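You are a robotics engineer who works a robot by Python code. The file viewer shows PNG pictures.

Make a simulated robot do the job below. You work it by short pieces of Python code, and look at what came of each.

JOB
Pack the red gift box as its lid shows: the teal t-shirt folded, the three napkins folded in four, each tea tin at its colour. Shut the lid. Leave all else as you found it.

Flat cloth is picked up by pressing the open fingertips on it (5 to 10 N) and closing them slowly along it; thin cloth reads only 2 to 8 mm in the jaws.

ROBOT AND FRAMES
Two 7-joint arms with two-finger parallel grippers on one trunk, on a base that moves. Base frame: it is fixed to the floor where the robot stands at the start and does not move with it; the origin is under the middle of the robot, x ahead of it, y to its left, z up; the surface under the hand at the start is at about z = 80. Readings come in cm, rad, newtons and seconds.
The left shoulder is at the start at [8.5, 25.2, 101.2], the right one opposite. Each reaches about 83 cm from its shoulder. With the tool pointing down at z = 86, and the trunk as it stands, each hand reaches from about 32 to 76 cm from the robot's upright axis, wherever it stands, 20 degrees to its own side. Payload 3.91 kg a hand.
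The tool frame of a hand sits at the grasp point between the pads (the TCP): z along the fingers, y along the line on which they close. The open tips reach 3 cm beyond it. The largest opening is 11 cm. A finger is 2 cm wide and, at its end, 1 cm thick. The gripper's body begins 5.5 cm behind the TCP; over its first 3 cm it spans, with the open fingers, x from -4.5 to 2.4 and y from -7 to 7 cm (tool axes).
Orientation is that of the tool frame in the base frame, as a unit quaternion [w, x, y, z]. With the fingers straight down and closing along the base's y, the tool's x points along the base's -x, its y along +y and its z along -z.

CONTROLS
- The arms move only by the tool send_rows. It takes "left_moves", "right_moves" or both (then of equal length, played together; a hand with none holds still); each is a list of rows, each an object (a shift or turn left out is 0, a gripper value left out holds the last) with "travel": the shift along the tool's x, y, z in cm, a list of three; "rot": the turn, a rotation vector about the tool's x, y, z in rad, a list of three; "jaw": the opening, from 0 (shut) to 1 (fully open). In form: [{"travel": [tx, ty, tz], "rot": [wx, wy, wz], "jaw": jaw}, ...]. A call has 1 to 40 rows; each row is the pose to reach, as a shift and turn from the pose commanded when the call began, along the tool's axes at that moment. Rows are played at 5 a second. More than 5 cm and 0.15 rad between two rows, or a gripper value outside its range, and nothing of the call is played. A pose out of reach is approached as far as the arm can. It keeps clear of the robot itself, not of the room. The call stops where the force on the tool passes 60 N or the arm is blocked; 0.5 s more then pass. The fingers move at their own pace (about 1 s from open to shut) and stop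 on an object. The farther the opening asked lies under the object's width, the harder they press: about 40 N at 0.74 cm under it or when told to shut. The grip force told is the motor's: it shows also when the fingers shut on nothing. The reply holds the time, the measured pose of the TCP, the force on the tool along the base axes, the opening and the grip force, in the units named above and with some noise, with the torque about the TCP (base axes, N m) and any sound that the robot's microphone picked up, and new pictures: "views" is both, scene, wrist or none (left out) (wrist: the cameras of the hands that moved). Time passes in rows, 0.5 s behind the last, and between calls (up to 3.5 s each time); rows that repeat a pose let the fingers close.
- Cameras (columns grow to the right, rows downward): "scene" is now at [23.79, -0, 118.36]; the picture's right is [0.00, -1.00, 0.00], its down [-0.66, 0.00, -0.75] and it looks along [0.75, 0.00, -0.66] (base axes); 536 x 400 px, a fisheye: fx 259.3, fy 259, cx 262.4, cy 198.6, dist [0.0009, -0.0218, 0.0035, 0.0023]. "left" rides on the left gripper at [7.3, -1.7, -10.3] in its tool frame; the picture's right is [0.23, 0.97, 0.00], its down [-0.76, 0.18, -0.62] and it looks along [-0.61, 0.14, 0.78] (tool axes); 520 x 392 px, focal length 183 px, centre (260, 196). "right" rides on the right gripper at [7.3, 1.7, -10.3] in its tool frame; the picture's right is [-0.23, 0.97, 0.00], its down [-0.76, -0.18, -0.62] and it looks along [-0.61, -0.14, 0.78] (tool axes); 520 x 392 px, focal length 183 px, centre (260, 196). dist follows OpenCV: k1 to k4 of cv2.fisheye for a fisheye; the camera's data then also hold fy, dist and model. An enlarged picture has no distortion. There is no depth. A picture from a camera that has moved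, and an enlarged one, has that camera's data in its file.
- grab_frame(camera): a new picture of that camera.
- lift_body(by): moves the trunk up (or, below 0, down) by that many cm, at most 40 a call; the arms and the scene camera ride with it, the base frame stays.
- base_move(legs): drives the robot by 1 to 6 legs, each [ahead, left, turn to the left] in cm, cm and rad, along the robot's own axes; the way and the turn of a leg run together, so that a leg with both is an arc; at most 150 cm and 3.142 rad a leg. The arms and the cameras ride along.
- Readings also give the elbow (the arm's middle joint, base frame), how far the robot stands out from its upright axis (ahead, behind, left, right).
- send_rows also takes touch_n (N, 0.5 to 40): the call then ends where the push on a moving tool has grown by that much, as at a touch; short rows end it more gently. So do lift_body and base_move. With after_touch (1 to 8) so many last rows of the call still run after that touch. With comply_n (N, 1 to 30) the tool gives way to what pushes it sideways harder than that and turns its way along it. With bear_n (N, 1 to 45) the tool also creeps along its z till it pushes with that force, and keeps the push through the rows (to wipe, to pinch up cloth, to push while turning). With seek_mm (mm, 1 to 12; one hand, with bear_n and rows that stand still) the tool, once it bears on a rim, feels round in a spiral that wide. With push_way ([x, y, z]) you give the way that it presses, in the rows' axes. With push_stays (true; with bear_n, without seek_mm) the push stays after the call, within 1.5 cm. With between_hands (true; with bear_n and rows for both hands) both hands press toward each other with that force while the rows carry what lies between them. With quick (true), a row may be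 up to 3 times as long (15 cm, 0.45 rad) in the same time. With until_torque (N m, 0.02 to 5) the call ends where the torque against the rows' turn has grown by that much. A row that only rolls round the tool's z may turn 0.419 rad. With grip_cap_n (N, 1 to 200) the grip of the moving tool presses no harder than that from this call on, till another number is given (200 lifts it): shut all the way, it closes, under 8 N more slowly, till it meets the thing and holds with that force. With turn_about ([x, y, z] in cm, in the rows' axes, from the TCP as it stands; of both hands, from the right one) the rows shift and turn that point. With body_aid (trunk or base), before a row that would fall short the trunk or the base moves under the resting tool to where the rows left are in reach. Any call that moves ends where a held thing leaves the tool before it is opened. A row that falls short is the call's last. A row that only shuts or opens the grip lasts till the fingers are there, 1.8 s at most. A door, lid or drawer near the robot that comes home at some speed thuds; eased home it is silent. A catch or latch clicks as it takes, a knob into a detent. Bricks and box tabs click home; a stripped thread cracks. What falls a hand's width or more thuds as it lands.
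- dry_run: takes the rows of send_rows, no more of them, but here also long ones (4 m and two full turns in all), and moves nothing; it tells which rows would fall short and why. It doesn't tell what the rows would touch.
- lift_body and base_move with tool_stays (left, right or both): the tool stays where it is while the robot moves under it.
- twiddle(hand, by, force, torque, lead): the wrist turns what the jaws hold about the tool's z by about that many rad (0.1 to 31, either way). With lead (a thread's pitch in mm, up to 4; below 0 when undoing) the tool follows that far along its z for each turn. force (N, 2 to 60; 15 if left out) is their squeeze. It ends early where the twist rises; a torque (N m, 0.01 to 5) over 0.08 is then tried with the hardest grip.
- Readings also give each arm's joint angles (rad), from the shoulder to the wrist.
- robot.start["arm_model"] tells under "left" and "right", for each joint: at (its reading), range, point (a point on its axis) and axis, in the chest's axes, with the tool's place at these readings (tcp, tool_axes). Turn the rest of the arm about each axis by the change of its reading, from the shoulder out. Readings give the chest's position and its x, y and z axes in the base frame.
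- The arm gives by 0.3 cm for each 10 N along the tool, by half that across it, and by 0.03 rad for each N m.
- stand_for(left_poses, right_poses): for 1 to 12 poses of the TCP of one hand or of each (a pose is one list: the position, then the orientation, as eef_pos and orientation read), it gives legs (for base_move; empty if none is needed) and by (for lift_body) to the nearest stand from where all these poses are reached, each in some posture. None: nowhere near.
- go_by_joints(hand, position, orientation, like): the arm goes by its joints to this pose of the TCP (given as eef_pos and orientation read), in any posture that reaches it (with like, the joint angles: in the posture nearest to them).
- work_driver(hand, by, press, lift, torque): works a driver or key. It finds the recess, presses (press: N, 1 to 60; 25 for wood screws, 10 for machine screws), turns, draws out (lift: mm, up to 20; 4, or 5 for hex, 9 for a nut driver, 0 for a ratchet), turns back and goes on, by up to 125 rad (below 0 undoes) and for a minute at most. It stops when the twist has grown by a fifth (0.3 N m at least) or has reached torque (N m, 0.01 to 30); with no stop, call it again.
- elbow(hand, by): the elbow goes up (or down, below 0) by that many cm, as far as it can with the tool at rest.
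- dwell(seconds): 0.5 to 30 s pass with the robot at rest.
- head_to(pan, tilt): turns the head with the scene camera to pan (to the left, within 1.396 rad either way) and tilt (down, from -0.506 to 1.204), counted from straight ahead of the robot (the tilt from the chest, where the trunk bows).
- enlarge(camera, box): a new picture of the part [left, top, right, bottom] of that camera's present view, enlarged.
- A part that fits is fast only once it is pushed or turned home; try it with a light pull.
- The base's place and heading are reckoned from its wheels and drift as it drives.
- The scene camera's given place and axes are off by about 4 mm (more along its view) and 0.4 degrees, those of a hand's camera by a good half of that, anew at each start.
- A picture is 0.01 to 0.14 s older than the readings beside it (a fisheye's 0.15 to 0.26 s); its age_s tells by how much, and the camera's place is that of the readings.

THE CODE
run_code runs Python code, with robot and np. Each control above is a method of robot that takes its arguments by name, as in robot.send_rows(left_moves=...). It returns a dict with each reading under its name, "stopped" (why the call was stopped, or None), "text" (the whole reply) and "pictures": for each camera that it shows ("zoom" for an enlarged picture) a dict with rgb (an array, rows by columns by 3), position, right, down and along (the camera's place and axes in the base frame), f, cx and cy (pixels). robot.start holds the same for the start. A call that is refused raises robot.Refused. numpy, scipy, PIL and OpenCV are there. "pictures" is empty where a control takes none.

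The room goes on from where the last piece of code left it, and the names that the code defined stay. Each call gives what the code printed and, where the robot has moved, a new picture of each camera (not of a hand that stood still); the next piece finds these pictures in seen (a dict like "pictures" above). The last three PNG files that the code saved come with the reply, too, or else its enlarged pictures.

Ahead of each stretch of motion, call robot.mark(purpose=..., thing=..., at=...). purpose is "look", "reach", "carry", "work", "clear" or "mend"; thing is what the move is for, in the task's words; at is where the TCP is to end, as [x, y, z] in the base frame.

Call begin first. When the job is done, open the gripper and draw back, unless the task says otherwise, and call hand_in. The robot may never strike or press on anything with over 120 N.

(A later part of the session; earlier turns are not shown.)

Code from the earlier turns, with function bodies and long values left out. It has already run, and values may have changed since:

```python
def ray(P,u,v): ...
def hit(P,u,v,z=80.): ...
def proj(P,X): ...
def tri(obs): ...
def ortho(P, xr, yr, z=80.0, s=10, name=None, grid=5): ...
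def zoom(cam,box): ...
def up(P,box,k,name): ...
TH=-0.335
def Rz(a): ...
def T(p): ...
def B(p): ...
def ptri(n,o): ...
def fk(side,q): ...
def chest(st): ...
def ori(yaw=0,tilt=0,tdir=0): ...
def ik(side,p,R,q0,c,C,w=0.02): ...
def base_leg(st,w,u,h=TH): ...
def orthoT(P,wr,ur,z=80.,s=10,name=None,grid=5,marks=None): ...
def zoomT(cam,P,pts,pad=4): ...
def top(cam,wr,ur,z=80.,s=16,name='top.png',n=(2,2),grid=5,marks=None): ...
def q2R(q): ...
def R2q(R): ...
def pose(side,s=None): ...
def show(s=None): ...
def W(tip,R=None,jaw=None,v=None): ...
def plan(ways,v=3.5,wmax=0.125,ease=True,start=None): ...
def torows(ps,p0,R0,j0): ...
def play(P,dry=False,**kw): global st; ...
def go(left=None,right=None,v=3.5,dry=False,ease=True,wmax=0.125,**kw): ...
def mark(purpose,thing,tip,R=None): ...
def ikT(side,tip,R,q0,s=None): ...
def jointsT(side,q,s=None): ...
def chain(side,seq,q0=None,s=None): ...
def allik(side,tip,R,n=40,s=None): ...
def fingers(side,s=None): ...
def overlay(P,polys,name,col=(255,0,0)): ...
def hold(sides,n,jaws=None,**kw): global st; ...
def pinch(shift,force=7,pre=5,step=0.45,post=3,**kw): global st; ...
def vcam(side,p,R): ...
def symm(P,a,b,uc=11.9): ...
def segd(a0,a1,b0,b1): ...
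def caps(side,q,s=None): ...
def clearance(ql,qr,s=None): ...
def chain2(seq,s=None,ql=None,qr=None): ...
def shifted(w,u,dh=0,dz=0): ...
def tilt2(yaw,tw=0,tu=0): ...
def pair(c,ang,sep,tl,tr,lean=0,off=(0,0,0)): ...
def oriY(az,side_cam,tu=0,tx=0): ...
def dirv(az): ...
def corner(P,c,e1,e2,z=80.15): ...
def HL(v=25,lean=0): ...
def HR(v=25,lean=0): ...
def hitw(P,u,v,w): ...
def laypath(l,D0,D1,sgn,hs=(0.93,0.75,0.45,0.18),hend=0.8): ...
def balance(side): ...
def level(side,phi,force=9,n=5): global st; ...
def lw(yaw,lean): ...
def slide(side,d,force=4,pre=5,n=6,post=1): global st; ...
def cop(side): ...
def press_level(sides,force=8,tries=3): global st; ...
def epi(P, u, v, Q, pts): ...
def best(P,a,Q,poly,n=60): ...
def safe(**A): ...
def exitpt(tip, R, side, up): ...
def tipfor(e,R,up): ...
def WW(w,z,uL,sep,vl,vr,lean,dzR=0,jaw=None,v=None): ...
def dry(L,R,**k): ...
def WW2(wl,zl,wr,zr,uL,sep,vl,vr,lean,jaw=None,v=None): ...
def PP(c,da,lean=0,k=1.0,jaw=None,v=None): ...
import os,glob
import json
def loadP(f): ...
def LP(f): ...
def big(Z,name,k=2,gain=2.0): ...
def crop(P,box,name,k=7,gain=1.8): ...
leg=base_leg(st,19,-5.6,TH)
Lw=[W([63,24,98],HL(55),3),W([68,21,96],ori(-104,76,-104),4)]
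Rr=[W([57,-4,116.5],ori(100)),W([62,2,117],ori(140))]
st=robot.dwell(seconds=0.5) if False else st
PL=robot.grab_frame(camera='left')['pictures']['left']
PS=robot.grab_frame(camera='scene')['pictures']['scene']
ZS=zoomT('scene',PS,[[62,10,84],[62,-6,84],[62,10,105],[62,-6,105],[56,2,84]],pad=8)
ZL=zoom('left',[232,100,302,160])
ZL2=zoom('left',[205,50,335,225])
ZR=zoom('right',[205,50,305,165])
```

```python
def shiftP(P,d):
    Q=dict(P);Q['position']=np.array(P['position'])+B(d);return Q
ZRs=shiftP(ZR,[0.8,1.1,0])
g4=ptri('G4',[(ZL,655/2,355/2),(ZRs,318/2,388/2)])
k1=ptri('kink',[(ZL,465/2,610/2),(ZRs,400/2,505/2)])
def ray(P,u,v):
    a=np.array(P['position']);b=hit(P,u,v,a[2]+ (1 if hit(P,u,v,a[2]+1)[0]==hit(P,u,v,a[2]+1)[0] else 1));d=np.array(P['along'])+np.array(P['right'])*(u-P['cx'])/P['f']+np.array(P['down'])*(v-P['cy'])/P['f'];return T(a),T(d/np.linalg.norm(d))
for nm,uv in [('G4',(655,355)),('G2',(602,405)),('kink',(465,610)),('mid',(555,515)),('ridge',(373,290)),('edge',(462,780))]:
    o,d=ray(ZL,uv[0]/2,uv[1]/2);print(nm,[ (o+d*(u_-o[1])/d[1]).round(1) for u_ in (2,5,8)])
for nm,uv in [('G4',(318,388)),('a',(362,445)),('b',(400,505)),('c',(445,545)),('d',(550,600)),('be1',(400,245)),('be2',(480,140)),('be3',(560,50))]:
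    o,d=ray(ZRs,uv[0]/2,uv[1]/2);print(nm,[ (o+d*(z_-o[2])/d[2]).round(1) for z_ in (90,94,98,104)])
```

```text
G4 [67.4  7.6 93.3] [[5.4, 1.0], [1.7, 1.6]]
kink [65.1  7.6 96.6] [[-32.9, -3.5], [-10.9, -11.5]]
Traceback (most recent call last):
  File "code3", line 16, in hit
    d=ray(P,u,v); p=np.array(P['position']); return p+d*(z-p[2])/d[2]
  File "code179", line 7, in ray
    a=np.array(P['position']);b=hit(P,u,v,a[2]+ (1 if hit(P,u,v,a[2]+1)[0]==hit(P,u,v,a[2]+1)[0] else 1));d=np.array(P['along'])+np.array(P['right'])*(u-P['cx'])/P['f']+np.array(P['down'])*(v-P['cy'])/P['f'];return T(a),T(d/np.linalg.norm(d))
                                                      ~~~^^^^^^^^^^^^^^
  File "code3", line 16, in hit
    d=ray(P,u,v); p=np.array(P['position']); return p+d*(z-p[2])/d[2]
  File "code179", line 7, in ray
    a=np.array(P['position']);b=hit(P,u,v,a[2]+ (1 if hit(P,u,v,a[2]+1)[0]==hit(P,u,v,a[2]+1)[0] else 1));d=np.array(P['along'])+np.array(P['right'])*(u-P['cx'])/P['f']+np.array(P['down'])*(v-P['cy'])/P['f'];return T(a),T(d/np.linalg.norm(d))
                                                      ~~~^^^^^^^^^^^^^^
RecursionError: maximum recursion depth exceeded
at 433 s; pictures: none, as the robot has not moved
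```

```python
import linecache
src=''.join(linecache.getlines('code3'));i=src.index('def ray');j=src.index('def ',i+5);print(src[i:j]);exec(src[i:j])
def rayT(P,u,v):
    d=ray(P,u,v);return T(np.array(P['position'])),T(d/np.linalg.norm(d))
for nm,uv in [('G4',(655,355)),('G2',(602,405)),('kink',(465,610)),('mid',(555,515)),('ridge',(373,290)),('edge',(462,780))]:
    o,d=rayT(ZL,uv[0]/2,uv[1]/2);print(nm,*[ (o+d*(u_-o[1])/d[1]).round(1) for u_ in (5,8,11)])
for nm,uv in [('G4',(318,388)),('a',(362,445)),('b',(400,505)),('c',(445,545)),('d',(550,600)),('be1',(400,245)),('be2',(480,140)),('be3',(560,50))]:
    o,d=rayT(ZRs,uv[0]/2,uv[1]/2);print(nm,*[ (o+d*(z_-o[2])/d[2]).round(1) for z_ in (90,94,98,104)])
```

```text
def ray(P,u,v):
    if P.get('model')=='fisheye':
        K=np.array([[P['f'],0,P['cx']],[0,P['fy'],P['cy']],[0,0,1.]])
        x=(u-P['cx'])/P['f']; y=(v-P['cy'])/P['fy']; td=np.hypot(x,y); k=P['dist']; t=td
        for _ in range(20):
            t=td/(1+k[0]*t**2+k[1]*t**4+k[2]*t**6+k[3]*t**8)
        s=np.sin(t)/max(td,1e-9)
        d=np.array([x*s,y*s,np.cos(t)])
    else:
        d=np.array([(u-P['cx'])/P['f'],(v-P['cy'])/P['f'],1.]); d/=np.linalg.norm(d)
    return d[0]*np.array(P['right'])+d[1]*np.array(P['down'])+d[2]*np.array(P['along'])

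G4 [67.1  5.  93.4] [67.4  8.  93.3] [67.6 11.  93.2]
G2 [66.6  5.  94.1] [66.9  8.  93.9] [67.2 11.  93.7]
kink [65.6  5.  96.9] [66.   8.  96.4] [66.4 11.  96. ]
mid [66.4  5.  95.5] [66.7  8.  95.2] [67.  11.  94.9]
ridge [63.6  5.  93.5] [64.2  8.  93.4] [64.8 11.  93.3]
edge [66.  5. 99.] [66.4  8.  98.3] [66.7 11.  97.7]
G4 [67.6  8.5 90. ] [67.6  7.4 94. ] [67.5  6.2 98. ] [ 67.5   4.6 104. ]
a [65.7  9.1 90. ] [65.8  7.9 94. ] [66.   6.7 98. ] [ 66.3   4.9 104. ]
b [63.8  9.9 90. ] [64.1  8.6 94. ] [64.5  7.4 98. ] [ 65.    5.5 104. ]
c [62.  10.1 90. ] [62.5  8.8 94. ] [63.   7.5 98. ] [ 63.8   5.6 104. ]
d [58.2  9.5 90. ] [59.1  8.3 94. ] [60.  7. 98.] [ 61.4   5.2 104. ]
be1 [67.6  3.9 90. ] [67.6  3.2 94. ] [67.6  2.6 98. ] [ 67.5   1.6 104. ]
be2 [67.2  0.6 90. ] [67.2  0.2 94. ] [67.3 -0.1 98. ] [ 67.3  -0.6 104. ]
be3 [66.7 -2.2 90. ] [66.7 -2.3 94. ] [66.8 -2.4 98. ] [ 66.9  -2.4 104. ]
at 433 s; pictures: none, as the robot has not moved
```

```python
ZLa=ZL
def rollz(R,deg): return R@Rz(np.radians(deg))
Rq=rollz(ori(-90,72,-90),0);print(Rq)
for s_ in(15,-15): print(s_,rollz(Rq,s_)[:,0])
Rq=rollz(Rq,15) if rollz(Rq,15)[0,0]>0 else rollz(Rq,-15)
tq=np.array([67.0,6.1,94.0])-6.0*Rq[:,2];print(tq)
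mark('reach','grey napkin',tq,Rq)
safe(left=[W(tq,Rq,2.4)],v=1.8,wmax=0.09);show()
PL=robot.grab_frame(camera='left')['pictures']['left']
ZL=zoomT('left',PL,[[61,7,90],[71,7,99],[61,7,99],[71,7,90]],pad=2);big(ZL,'a.png',gain=1.6)
```

```text
[[-0.    1.    0.  ]
 [ 0.31  0.   -0.95]
 [-0.95 -0.   -0.31]]
15 [ 0.26  0.3  -0.92]
-15 [-0.26  0.3  -0.92]
[67.   11.81 95.85]
t 435.0 stopped: None
  left tcp [67.01 14.64 96.78] tip [67.   11.78 95.86] F [-0.1  0.3 -0.5] w 2.45 g 0.0 q [ 1.38  1.07 -1.1   1.71  2.51 -1.02 -1.71]
  right tcp [ 61.99   1.92 119.98] tip [ 61.99   1.92 116.98] F [ 0.3 -0.3 -0.6] w 0.18 g 39.8 q [ 2.48 -0.06 -1.41  1.24  1.98 -1.83 -1.04]
   ["left joints allow a turn about the tool's z of: [1.396, -4.887]"]
at 435 s; pictures: scene, left, a.png
```

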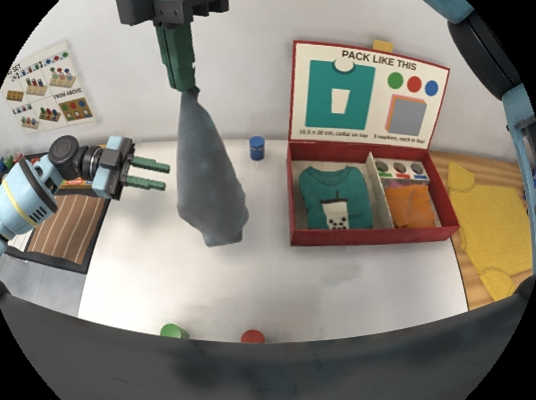

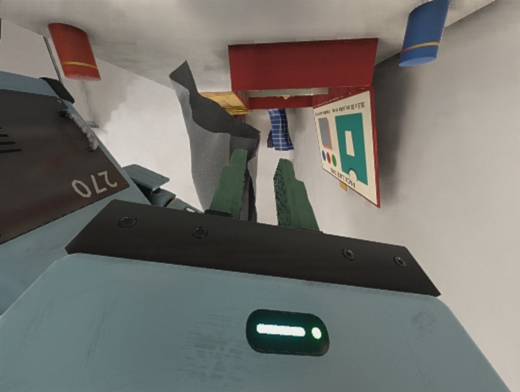

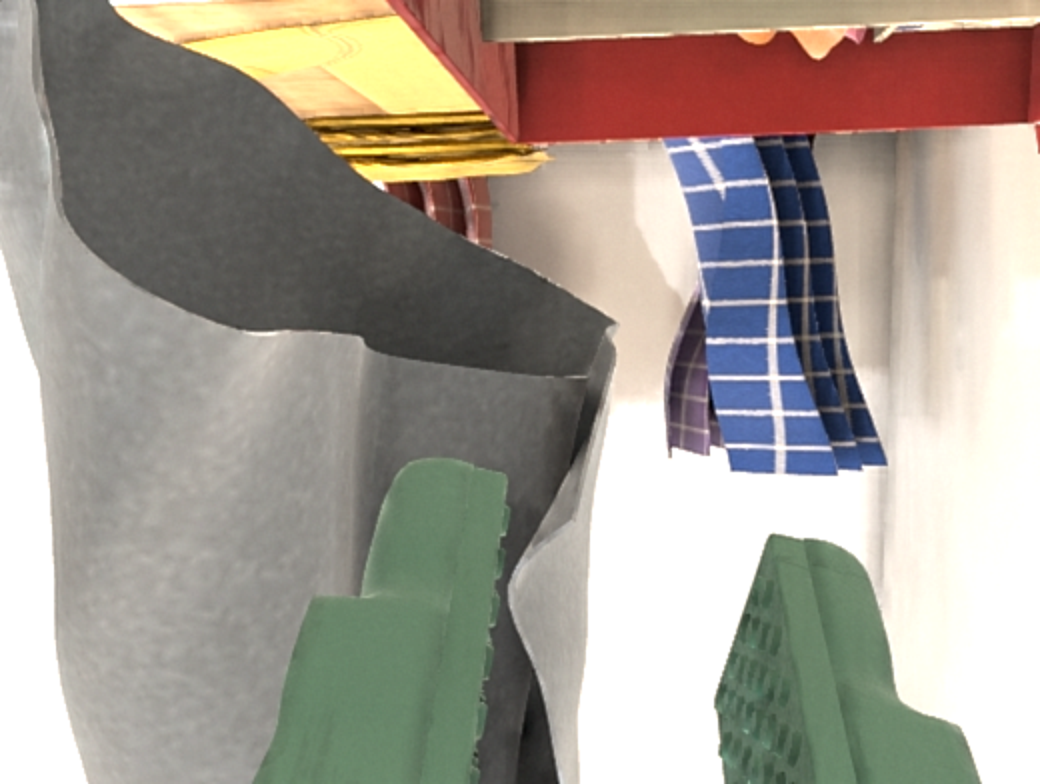

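```python
ZLb=ZL
ZL=zoomT('left',PL,[[61,7,90],[71,7,99],[61,7,99],[71,7,90]],pad=2);big(ZL,'a.png',gain=1.6)
for nm,a_,b_ in [('G4',(655,355),(616,325)),('G2',(602,405),(587,377)),('kink',(465,610),(511,585)),('ridge',(373,290),(363,337))]:
    ptri(nm,[(ZLa,a_[0]/2,a_[1]/2),(ZLb,b_[0]/2,b_[1]/2)])
```

```text
G4 [67.   3.5 93.4] [[1.5, -2.8], [-0.5, 2.5]]
G2 [66.5  3.8 94.1] [[1.7, -2.9], [-0.7, 2.7]]
kink [64.9  0.4 97.7] [[-0.5, 2.1], [-0.0, -1.8]]
ridge [62.9  1.9 93.6] [[0.9, -4.7], [0.5, 3.9]]
at 435 s; pictures: a.png
```

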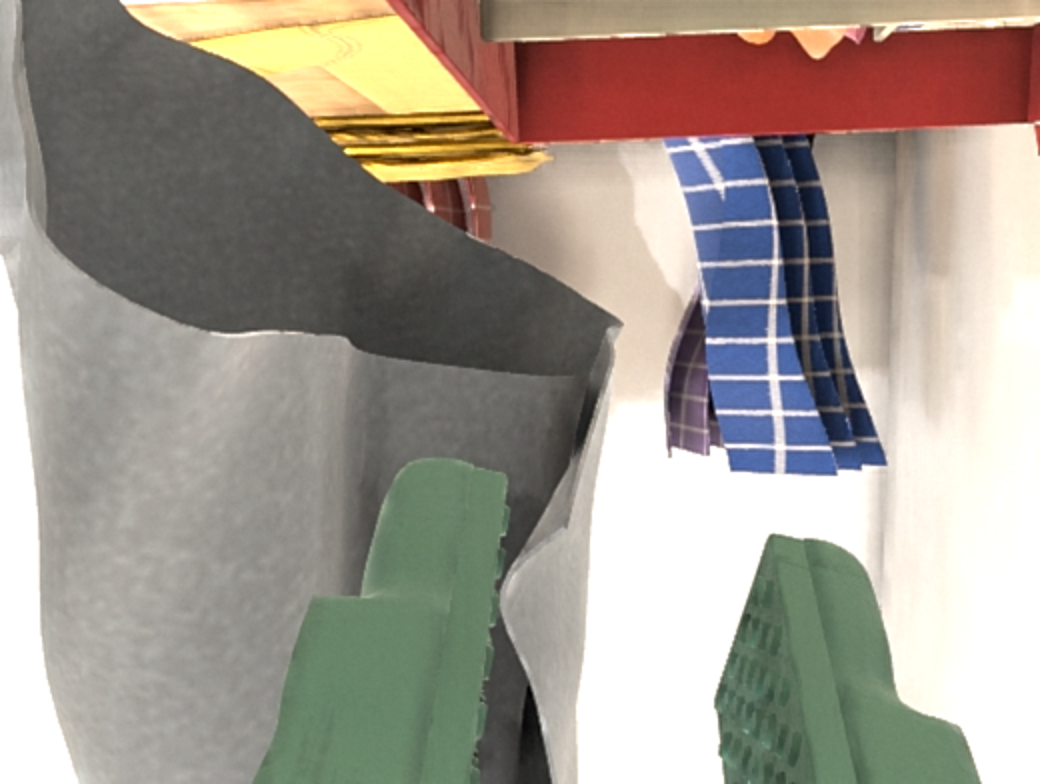

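```python
robot.dwell(seconds=2.0)
ZL=zoomT('left',PL,[[61,7,90],[71,7,99],[61,7,99],[71,7,90]],pad=2)
ZR=zoom('right',[205,70,285,160])
ZLc=zoomT('left',PL,[[61,7,90],[71,7,99],[61,7,99],[71,7,90]],pad=2)
big(ZL,'a.png',gain=1.6);big(ZR,'b.png',gain=1.6)
print(np.abs(ZL['rgb'].astype(float)-ZLc['rgb']).mean())
ZS=zoom('scene',[115,130,255,255]);big(ZS,'c.png',gain=1.3)
```

```text
11.657290031397174
at 437 s; pictures: scene, a.png, b.png, c.png
```

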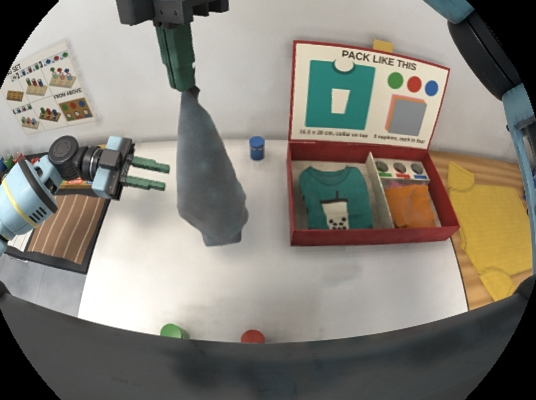

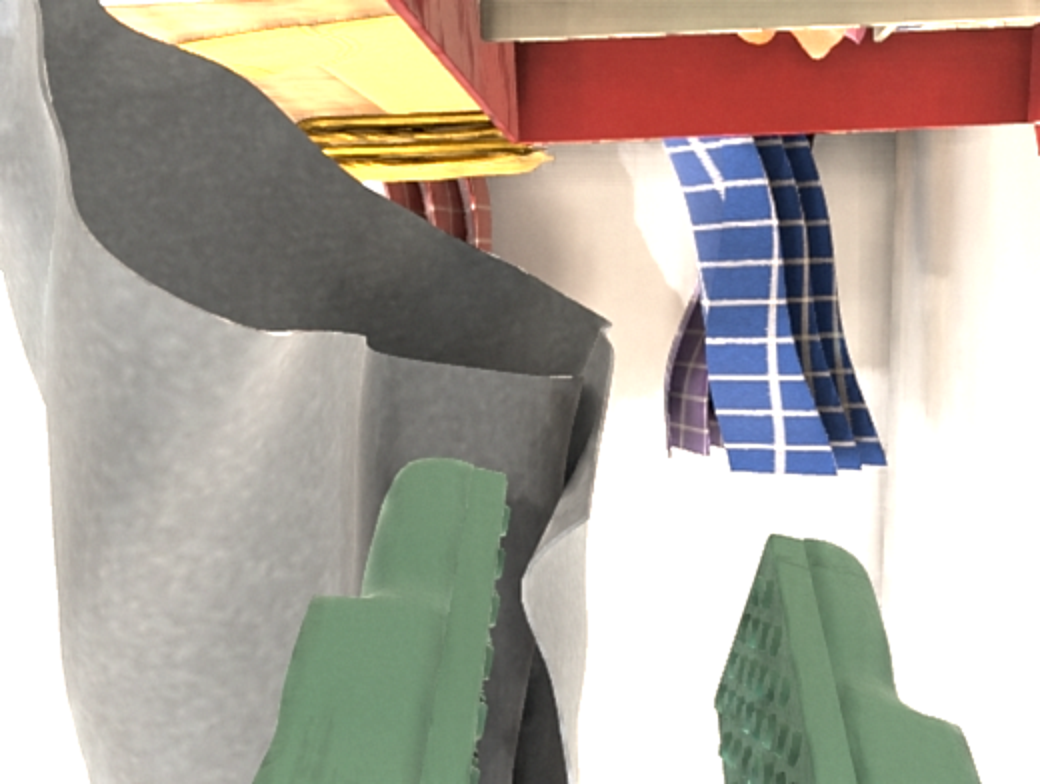

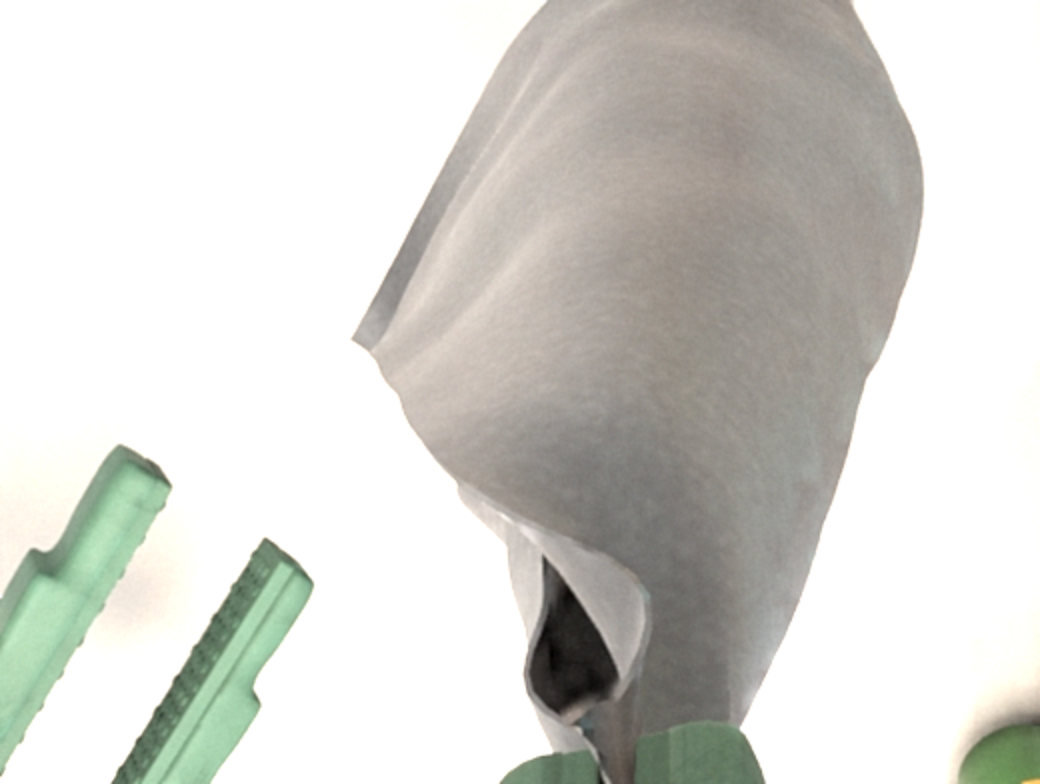

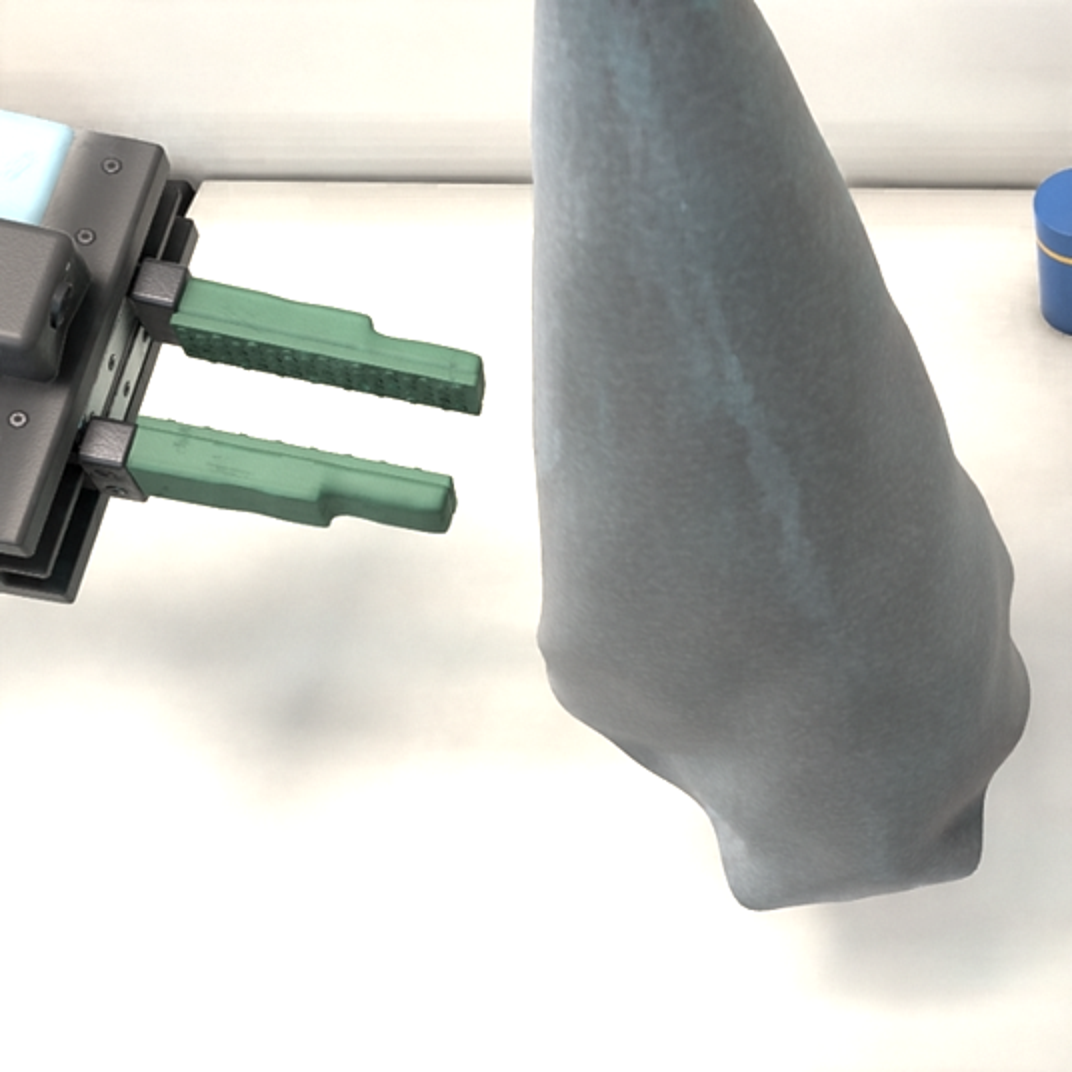

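```python
p,R=pose('left');tp=p+3*R[:,2];hw=st['left_width']/2
pts={f'{a},{b}':tp+a*R[:,0]*0.75+b*R[:,1] for a in(-1,1) for b in(-hw-0.9,-hw,hw,hw+0.9)}
for off in([0,0,0],[0.8,1.1,0],[0.8,1.4,0]):
    Q=shiftP(ZR,off);print(off,{k:(proj(Q,B(X)[None])[0]*2).round().tolist() for k,X in pts.items()})
```

```text
[0, 0, 0] {'-1,-2.125': [286.0, 619.0], '-1,-1.225': [251.0, 597.0], '-1,1.225': [149.0, 534.0], '-1,2.125': [110.0, 510.0], '1,-2.125': [272.0, 601.0], '1,-1.225': [238.0, 579.0], '1,1.225': [139.0, 517.0], '1,2.125': [101.0, 493.0]}
[0.8, 1.1, 0] {'-1,-2.125': [343.0, 602.0], '-1,-1.225': [308.0, 580.0], '-1,1.225': [208.0, 515.0], '-1,2.125': [169.0, 490.0], '1,-2.125': [327.0, 584.0], '1,-1.225': [293.0, 562.0], '1,1.225': [196.0, 499.0], '1,2.125': [158.0, 474.0]}
[0.8, 1.4, 0] {'-1,-2.125': [350.0, 591.0], '-1,-1.225': [315.0, 569.0], '-1,1.225': [215.0, 504.0], '-1,2.125': [176.0, 478.0], '1,-2.125': [333.0, 573.0], '1,-1.225': [300.0, 551.0], '1,1.225': [202.0, 487.0], '1,2.125': [164.0, 463.0]}
at 437 s; pictures: none, as the robot has not moved
```

```python
ZRs=shiftP(ZR,[-0.1,1.2,0])
g4=ptri('G4',[(ZL,611/2,325/2),(ZRs,353/2,339/2)])
for nm,uv in [('G4',(611,325)),('G2',(583,376)),('e1',(610,350)),('e2',(585,440)),('mid',(560,500)),('kink',(523,585)),('ridge',(366,337))]:
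    o,d=rayT(ZL,uv[0]/2,uv[1]/2);print(nm,*[ (o+d*(u_-o[1])/d[1]).round(1) for u_ in (4,6,8)])
for nm,uv in [('G4',(353,339)),('a',(378,365)),('a2',(402,410)),('b',(460,485)),('be1',(430,190))]:
    o,d=rayT(ZRs,uv[0]/2,uv[1]/2);print(nm,*[ (o+d*(z_-o[2])/d[2]).round(1) for z_ in (90,94,96,98)])
```

```text
G4 [66.7  7.8 93.3] [[-12.1, 0.5], [-6.0, -4.5]]
G4 [66.9  4.  93.4] [67.   6.  93.3] [67.   8.  93.3]
G2 [66.5  4.  94.1] [66.6  6.  93.9] [66.6  8.  93.8]
e1 [66.9  4.  93.7] [66.9  6.  93.6] [67.   8.  93.5]
e2 [66.5  4.  95. ] [66.6  6.  94.8] [66.6  8.  94.6]
mid [66.1  4.  95.8] [66.2  6.  95.6] [66.3  8.  95.3]
kink [65.4  4.  97.1] [65.6  6.  96.7] [65.8  8.  96.3]
ridge [63.4  4.  93.4] [63.7  6.  93.3] [64.   8.  93.3]
G4 [66.4  8.8 90. ] [66.4  7.6 94. ] [66.4  7.  96. ] [66.4  6.5 98. ]
a [65.6  8.9 90. ] [65.7  7.7 94. ] [65.8  7.2 96. ] [65.8  6.6 98. ]
a2 [64.7  9.4 90. ] [64.8  8.2 94. ] [64.9  7.6 96. ] [65.  7. 98.]
b [62.6 10.1 90. ] [63.   8.8 94. ] [63.2  8.2 96. ] [63.4  7.5 98. ]
be1 [66.6  5.1 90. ] [66.6  4.3 94. ] [66.6  3.9 96. ] [66.6  3.5 98. ]
at 437 s; pictures: none, as the robot has not moved
```

```python
tg=np.array([66.75,6.0,93.95])
mark('reach','grey napkin',tg,Rq)
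safe(left=[W(tg-3*Rq[:,2],Rq,1.9),W(tg,Rq,1.9,v=0.8)],v=1.2);show()
ZL=zoom('left',[215,105,315,190]);big(ZL,'a.png',gain=1.6)
ZR=zoom('right',[205,70,285,160]);big(ZR,'b.png',gain=1.4)
```

```text
t 439.4 stopped: None
  left tcp [66.8   8.86 94.84] tip [66.8   6.01 93.9 ] F [-0.1  0.3 -0.2] w 1.94 g 0.0 q [ 1.4   0.98 -1.16  1.76  2.42 -0.87 -1.63]
  right tcp [ 61.98   1.93 119.98] tip [ 61.99   1.92 116.98] F [ 0.5 -0.6 -0.8] w 0.18 g 40.1 q [ 2.48 -0.06 -1.41  1.24  1.98 -1.83 -1.05]
   ["left joints allow a turn about the tool's z of: [1.571, -4.887]"]
at 439 s; pictures: scene, left, a.png, b.png
```

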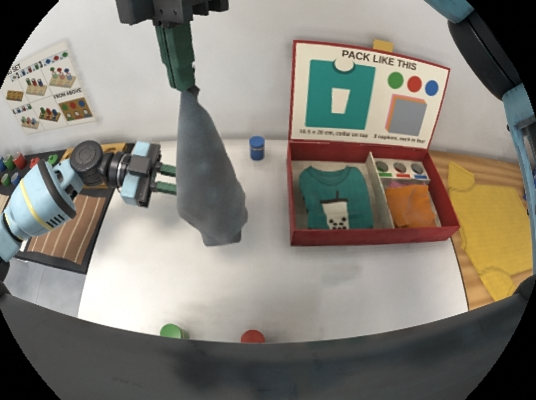

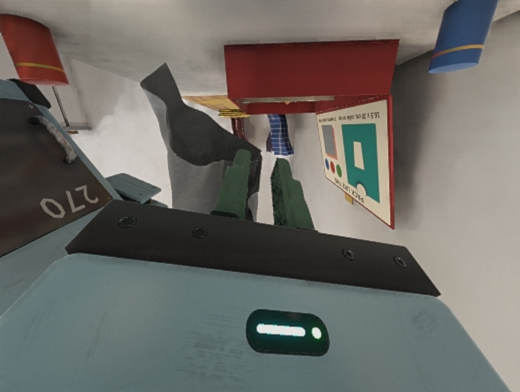

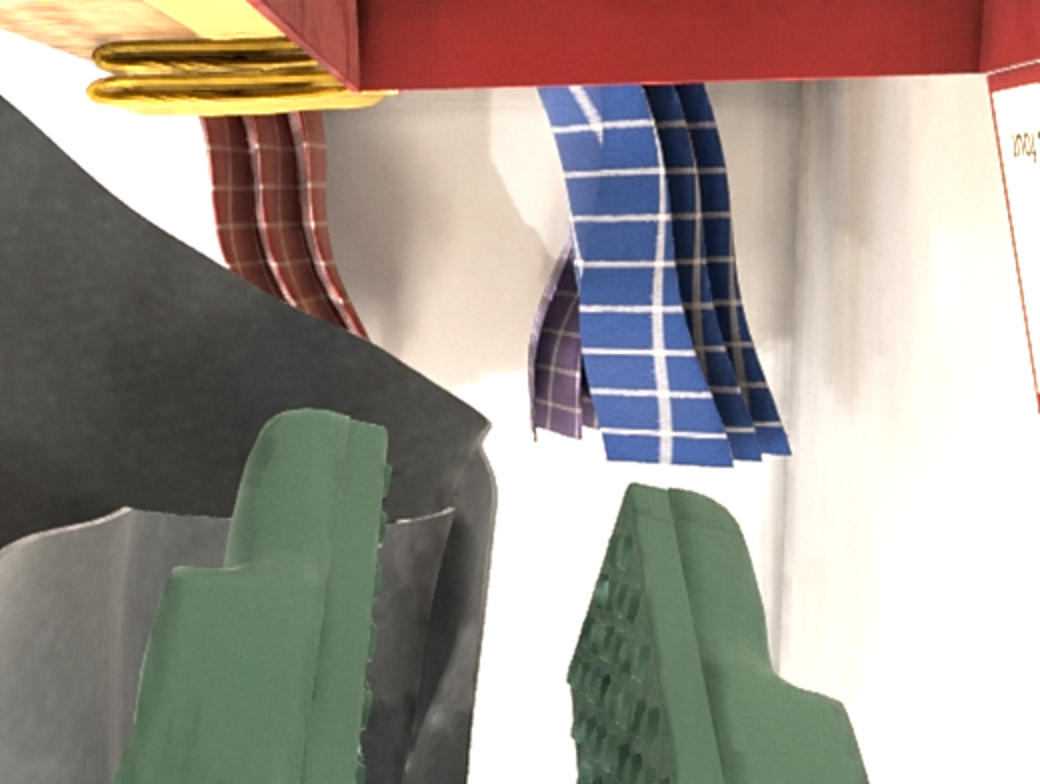

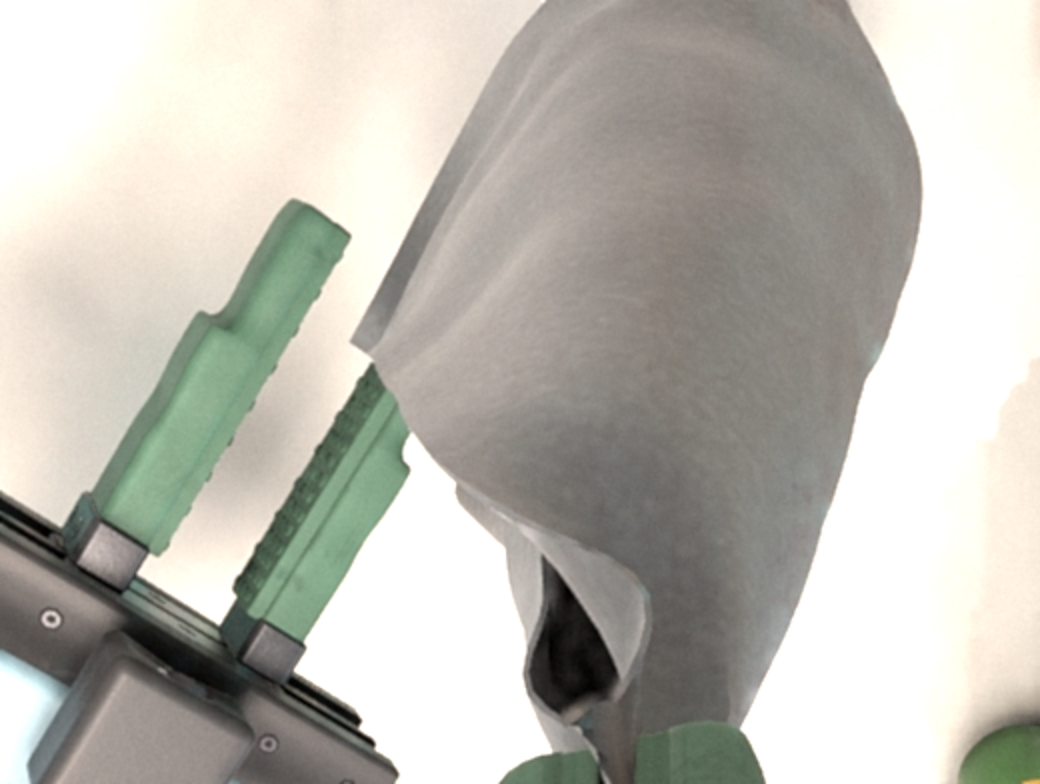

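```python
mark('work','grey napkin',tg,Rq)
hold(['left'],5,jaws=[1.3,0.7,0.2,0,0]);show()
ZL=zoom('left',[215,105,315,190]);big(ZL,'a.png',gain=1.6)
ZR=zoom('right',[205,70,285,160]);big(ZR,'b.png',gain=1.4)
```

```text
t 441.2 stopped: None
  left tcp [66.8   8.86 94.83] tip [66.8   6.01 93.89] F [-0.   0.3 -0.2] w 0.0 g 30.9 q [ 1.4   0.98 -1.16  1.76  2.42 -0.87 -1.63]
  right tcp [ 61.99   1.92 119.98] tip [ 61.99   1.91 116.98] F [ 0.4 -0.6 -0.7] w 0.18 g 39.9 q [ 2.48 -0.06 -1.41  1.24  1.98 -1.83 -1.05]
   ["left joints allow a turn about the tool's z of: [1.571, -4.887]"]
at 441 s; pictures: scene, left, a.png, b.png
```

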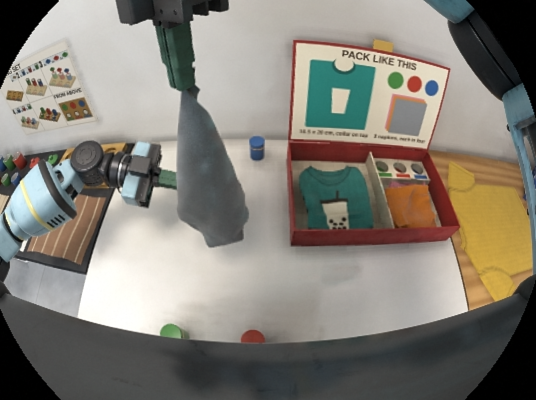

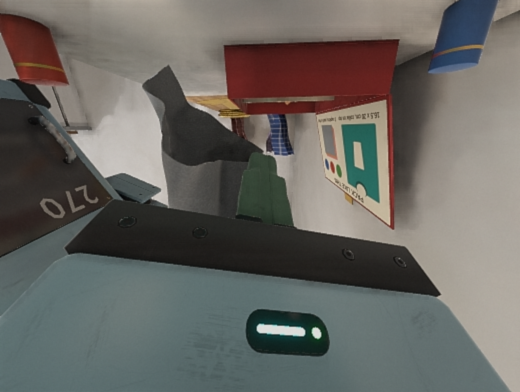

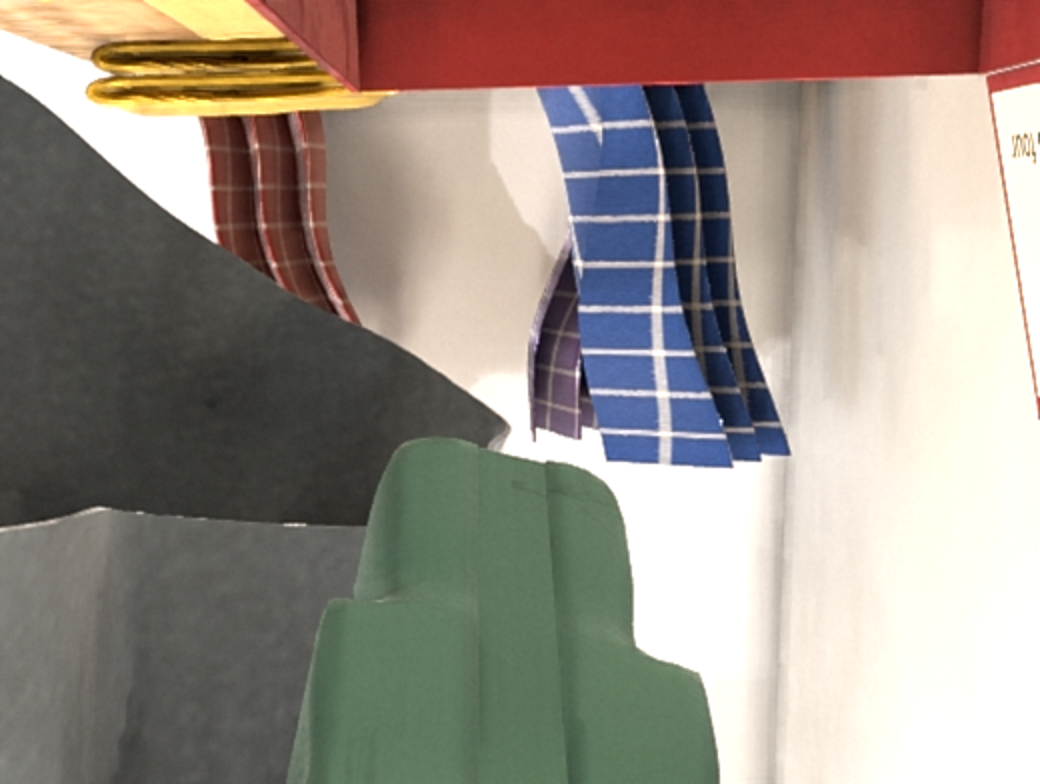

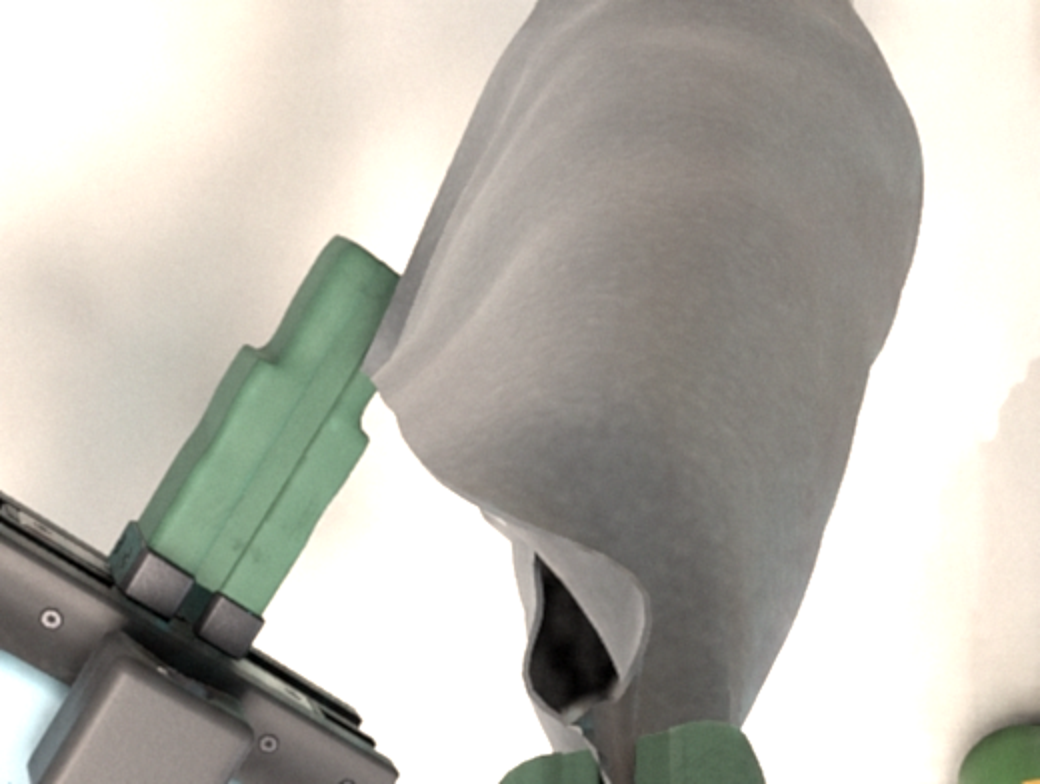

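```python
zs=sorted(glob.glob('pics/*_zoom.json'))[-14:]
for f in zs:
    d=json.load(open(f));print(f,T(np.array(d['position'])).round(1),round(d['f']))
```

```text
pics/794_zoom.json [ 36.8  -6.4 131.3] 1019
pics/796_zoom.json [69.7 35.7 92.1] 1194
pics/797_zoom.json [69.7 35.7 92.1] 410
pics/798_zoom.json [ 66.6  -4.  130.3] 623
pics/802_zoom.json [67.3 26.7 92.8] 739
pics/804_zoom.json [67.3 26.7 92.8] 739
pics/806_zoom.json [67.3 26.7 92.8] 739
pics/807_zoom.json [ 66.6  -4.  130.3] 796
pics/808_zoom.json [67.3 26.7 92.8] 739
pics/809_zoom.json [ 36.8  -6.4 131.2] 850
pics/813_zoom.json [67.  21.  90.9] 843
pics/814_zoom.json [ 66.6  -4.  130.3] 796
pics/817_zoom.json [67.  21.  90.9] 843
pics/818_zoom.json [ 66.6  -4.  130.3] 796
at 441 s; pictures: none, as the robot has not moved
```

```python
Za_,Zb_,Zc_,Zr_=[LP(f'pics/{n}_zoom.json') for n in(796,806,813,814)]
g4=ptri('G4',[(Za_,655/2,355/2),(Zb_,611/2,325/2),(Zc_,490/2,425/2)])
ptri('G4 bc',[(Zb_,611/2,325/2),(Zc_,490/2,425/2)])
g2=ptri('G2',[(Za_,602/2,405/2),(Zb_,583/2,376/2),(Zc_,455/2,508/2)])
ptri('G2 bc',[(Zb_,583/2,376/2),(Zc_,455/2,508/2)])
ptri('ridge bc',[(Zb_,366/2,337/2),(Zc_,127/2,508/2)])
ptri('kink ab',[(Za_,465/2,610/2),(Zb_,523/2,585/2)])
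Q=shiftP(Zr_,[-0.1,1.2,0])
for X in(g4,g2): print(proj(Q,B(X)[None])[0]*2)
```

```text
G4 [66.8  0.2 93.5] [[6.7, -5.7], [-1.5, 0.2], [-3.2, 7.8]]
G4 bc [66.9 -0.7 93.4] [[0.6, -1.4], [-0.8, 2.0]]
G2 [66.4  1.2 94.2] [[6.4, -4.7], [-0.8, 0.8], [-4.3, 5.8]]
G2 bc [66.4  0.9 94.2] [[1.2, -1.2], [-1.6, 1.8]]
ridge bc [63.6  5.7 93.3] [[-0.5, -1.2], [0.7, 1.7]]
kink ab [65.6  5.4 96.9] [[-1.0, -0.6], [1.0, 0.2]]
[537.56 -19.41]
[525.14  52.19]
at 441 s; pictures: none, as the robot has not moved
```

```python
Zr0=shiftP(LP('pics/807_zoom.json'),[-0.1,1.2,0])
g4=ptri('G4',[(Zb_,523/2,585/2),(Zr0,353/2,339/2)])
ptri('G4',[(Za_,465/2,610/2),(shiftP(LP('pics/798_zoom.json'),[-0.1,1.2,0]),318/2,388/2)])
# bottom edge and side edge
for nm,uv in [('be',(430,190)),('be',(480,100)),('a',(378,365)),('a2',(402,410)),('b',(460,485))]:
    o,d=rayT(Zr0,uv[0]/2,uv[1]/2);print(nm,*[ (o+d*(z_-o[2])/d[2]).round(1) for z_ in (94,96,98,101,104)])
for nm,uv in [('e1',(610,350)),('e2',(585,470)),('mid',(560,505)),('s1',(530,635)),('s2',(555,700)),('s3',(568,780))]:
    o,d=rayT(Zb_,uv[0]/2,uv[1]/2);print(nm,*[ (o+d*(u_-o[1])/d[1]).round(1) for u_ in (0,2,4,6,8)])
```

```text
G4 [66.   6.9 96.5] [[13.8, -1.1], [7.6, 6.9]]
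G4 [66.2  6.8 96.6] [[17.5, 3.4], [6.6, 6.6]]
be [66.6  4.3 94. ] [66.6  3.9 96. ] [66.6  3.5 98. ] [ 66.6   2.9 101. ] [ 66.6   2.3 104. ]
be [66.6  2.4 94. ] [66.6  2.1 96. ] [66.6  1.8 98. ] [ 66.6   1.4 101. ] [ 66.6   1.  104. ]
a [65.7  7.7 94. ] [65.8  7.2 96. ] [65.8  6.6 98. ] [ 65.9   5.7 101. ] [ 65.9   4.8 104. ]
a2 [64.8  8.2 94. ] [64.9  7.6 96. ] [65.  7. 98.] [ 65.2   6.1 101. ] [ 65.3   5.2 104. ]
b [63.   8.8 94. ] [63.2  8.2 96. ] [63.4  7.5 98. ] [ 63.7   6.6 101. ] [ 63.9   5.6 104. ]
e1 [66.8  0.  93.9] [66.9  2.  93.8] [66.9  4.  93.7] [66.9  6.  93.6] [67.   8.  93.5]
e2 [66.3  0.  95.9] [66.4  2.  95.6] [66.5  4.  95.4] [66.5  6.  95.2] [66.6  8.  94.9]
mid [65.9  0.  96.5] [66.   2.  96.2] [66.1  4.  95.9] [66.2  6.  95.6] [66.3  8.  95.4]
s1 [65.2  0.  98.8] [65.3  2.  98.3] [65.5  4.  97.9] [65.7  6.  97.4] [65.8  8.  97. ]
s2 [ 65.6   0.  100. ] [65.7  2.  99.5] [65.8  4.  99. ] [66.   6.  98.4] [66.1  8.  97.9]
s3 [ 65.7   0.  101.6] [ 65.9   2.  101. ] [ 66.    4.  100.3] [66.1  6.  99.6] [66.2  8.  99. ]
at 441 s; pictures: none, as the robot has not moved
```

```python
Rq2=ori(-90,68,-90);tg2=np.array([65.95,4.7,96.9])
mark('mend','grey napkin',tg2,Rq2)
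safe(left=[W([66.6,8.3,94.9],Rq,1.0),W([66.1,9.6,97.3],Rq2,2.0),W(tg2-3.6*Rq2[:,2],Rq2,2.0,v=1.0),W(tg2,Rq2,2.0,v=0.8)],v=1.3);show()
ZL=zoom('left',[215,105,315,190]);big(ZL,'a.png',gain=1.6)
ZR=zoom('right',[205,70,285,160]);big(ZR,'b.png',gain=1.4)
```

```text
t 444.1 stopped: None
  left tcp [65.9   7.48 98.07] tip [65.91  4.7  96.95] F [-0.   0.3  0.1] w 2.02 g 0.0 q [ 1.53  1.   -1.23  1.87  2.34 -0.83 -1.2 ]
  right tcp [ 61.98   1.93 119.98] tip [ 61.99   1.92 116.98] F [ 0.4 -0.4 -0.6] w 0.18 g 39.8 q [ 2.48 -0.06 -1.41  1.24  1.98 -1.83 -1.05]
   ["left joints allow a turn about the tool's z of: [1.92, -4.538]"]
at 444 s; pictures: scene, left, a.png, b.png
```

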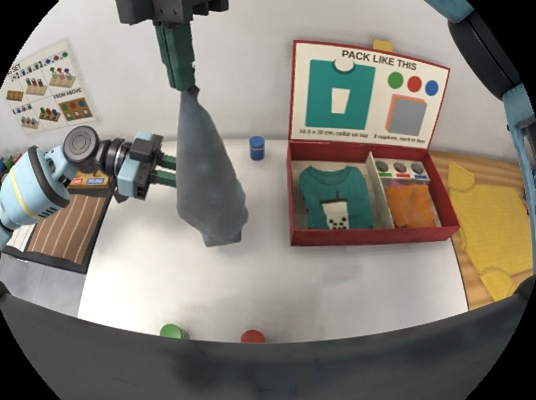

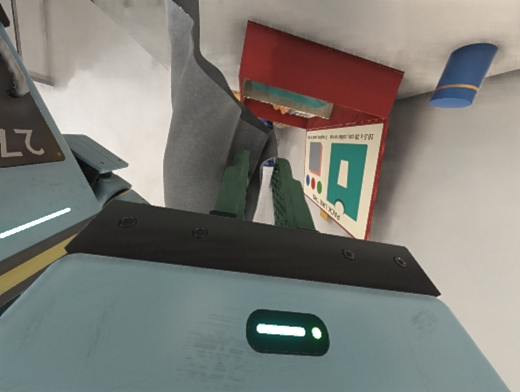

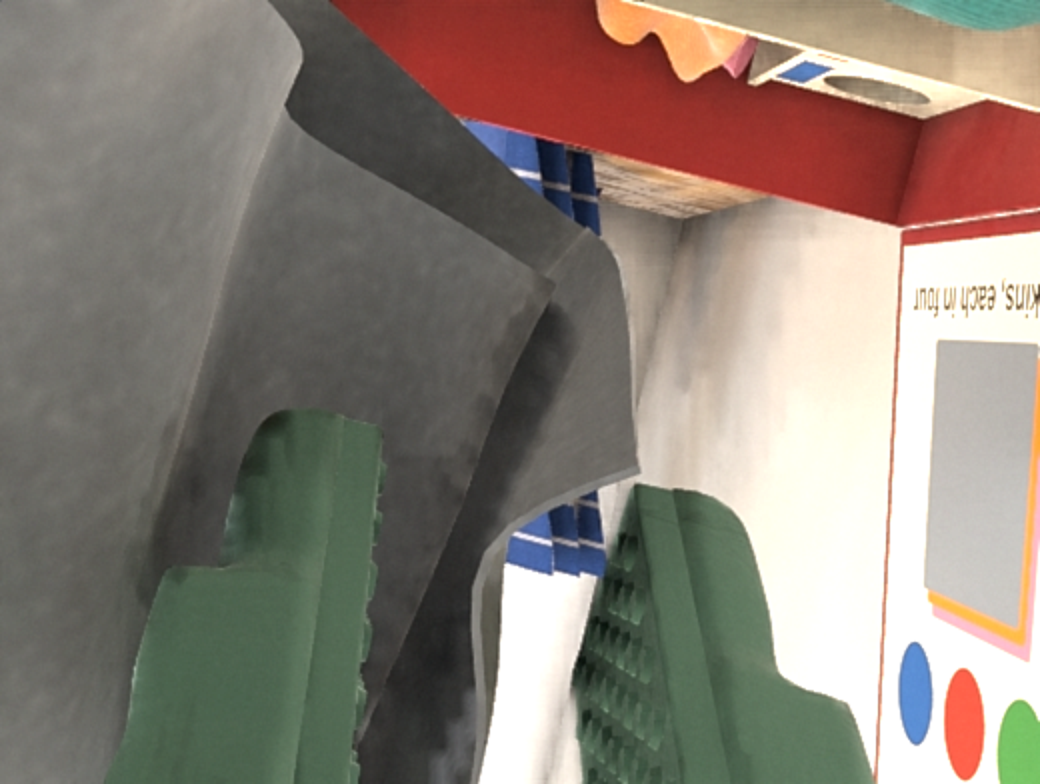

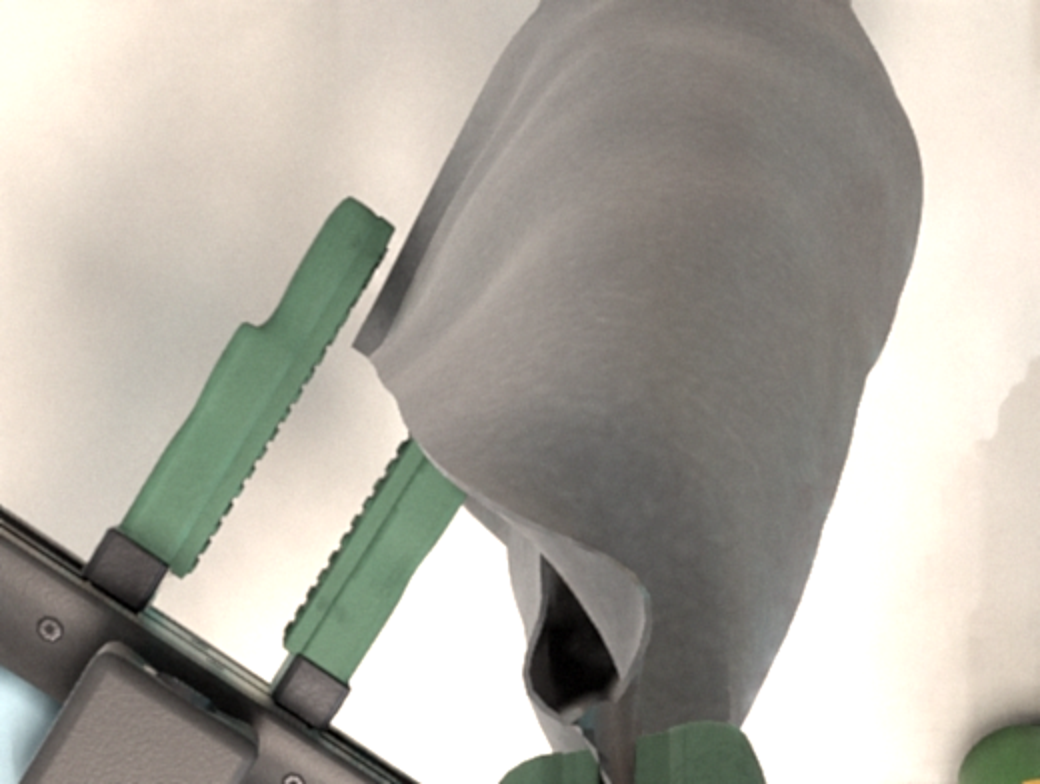

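```python
ZRs=shiftP(ZR,[-0.1,1.2,0])
p,R=pose('left');tp=p+3*R[:,2];hw=st['left_width']/2
print('tip far inner top',proj(ZRs,B(tp-0.75*R[:,0]+hw*R[:,1])[None])[0]*2,'(seen 394,228)')
print('tip far inner bottom in left',proj(ZL,B(tp+0.75*R[:,0]+hw*R[:,1])[None])[0]*2,'(seen 636,484)')
g4=ptri('G4',[(ZL,640/2,472/2),(ZRs,353/2,347/2)]);print(R.T@(g4-tp))
k=ptri('kink',[(ZL,485/2,555/2),(ZRs,402/2,410/2)]);print(R.T@(k-tp))
```

```text
tip far inner top [389.06 219.35] (seen 394,228)
tip far inner bottom in left [612.62 525.41] (seen 636,484)
G4 [66.5  7.3 95.6] [[-8.0, -2.4], [-2.9, -1.4]]
[ 2.18  0.56 -1.92]
kink [65.3  7.5 96.5] [[-21.0, -4.5], [-7.0, -4.1]]
[ 1.51 -0.64 -2.42]
at 444 s; pictures: none, as the robot has not moved
```

```python
tg3=tp+1.3*R[:,0]+0.05*R[:,1]
mark('work','grey napkin',tg3,Rq2)
safe(left=[W(tg3,Rq2,1.9,v=0.5)],v=1.0)
hold(['left'],5,jaws=[1.2,0.6,0.1,0,0]);show()
ZL=zoom('left',[215,105,315,190]);big(ZL,'a.png',gain=1.6)
ZR=zoom('right',[205,70,285,160]);big(ZR,'b.png',gain=1.4)
```

```text
t 447.3 stopped: None
  left tcp [66.04  7.97 96.8 ] tip [66.02  5.18 95.68] F [-0.2  0.3 -0.1] w 0.18 g 34.4 q [ 1.51  1.   -1.25  1.84  2.37 -0.84 -1.25]
  right tcp [ 61.98   1.93 119.98] tip [ 61.99   1.92 116.98] F [ 0.4 -0.4 -0.9] w 0.18 g 40.3 q [ 2.48 -0.06 -1.42  1.24  1.98 -1.83 -1.04]
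   ["left joints allow a turn about the tool's z of: [1.92, -4.538]"]
at 447 s; pictures: scene, left, a.png, b.png
```

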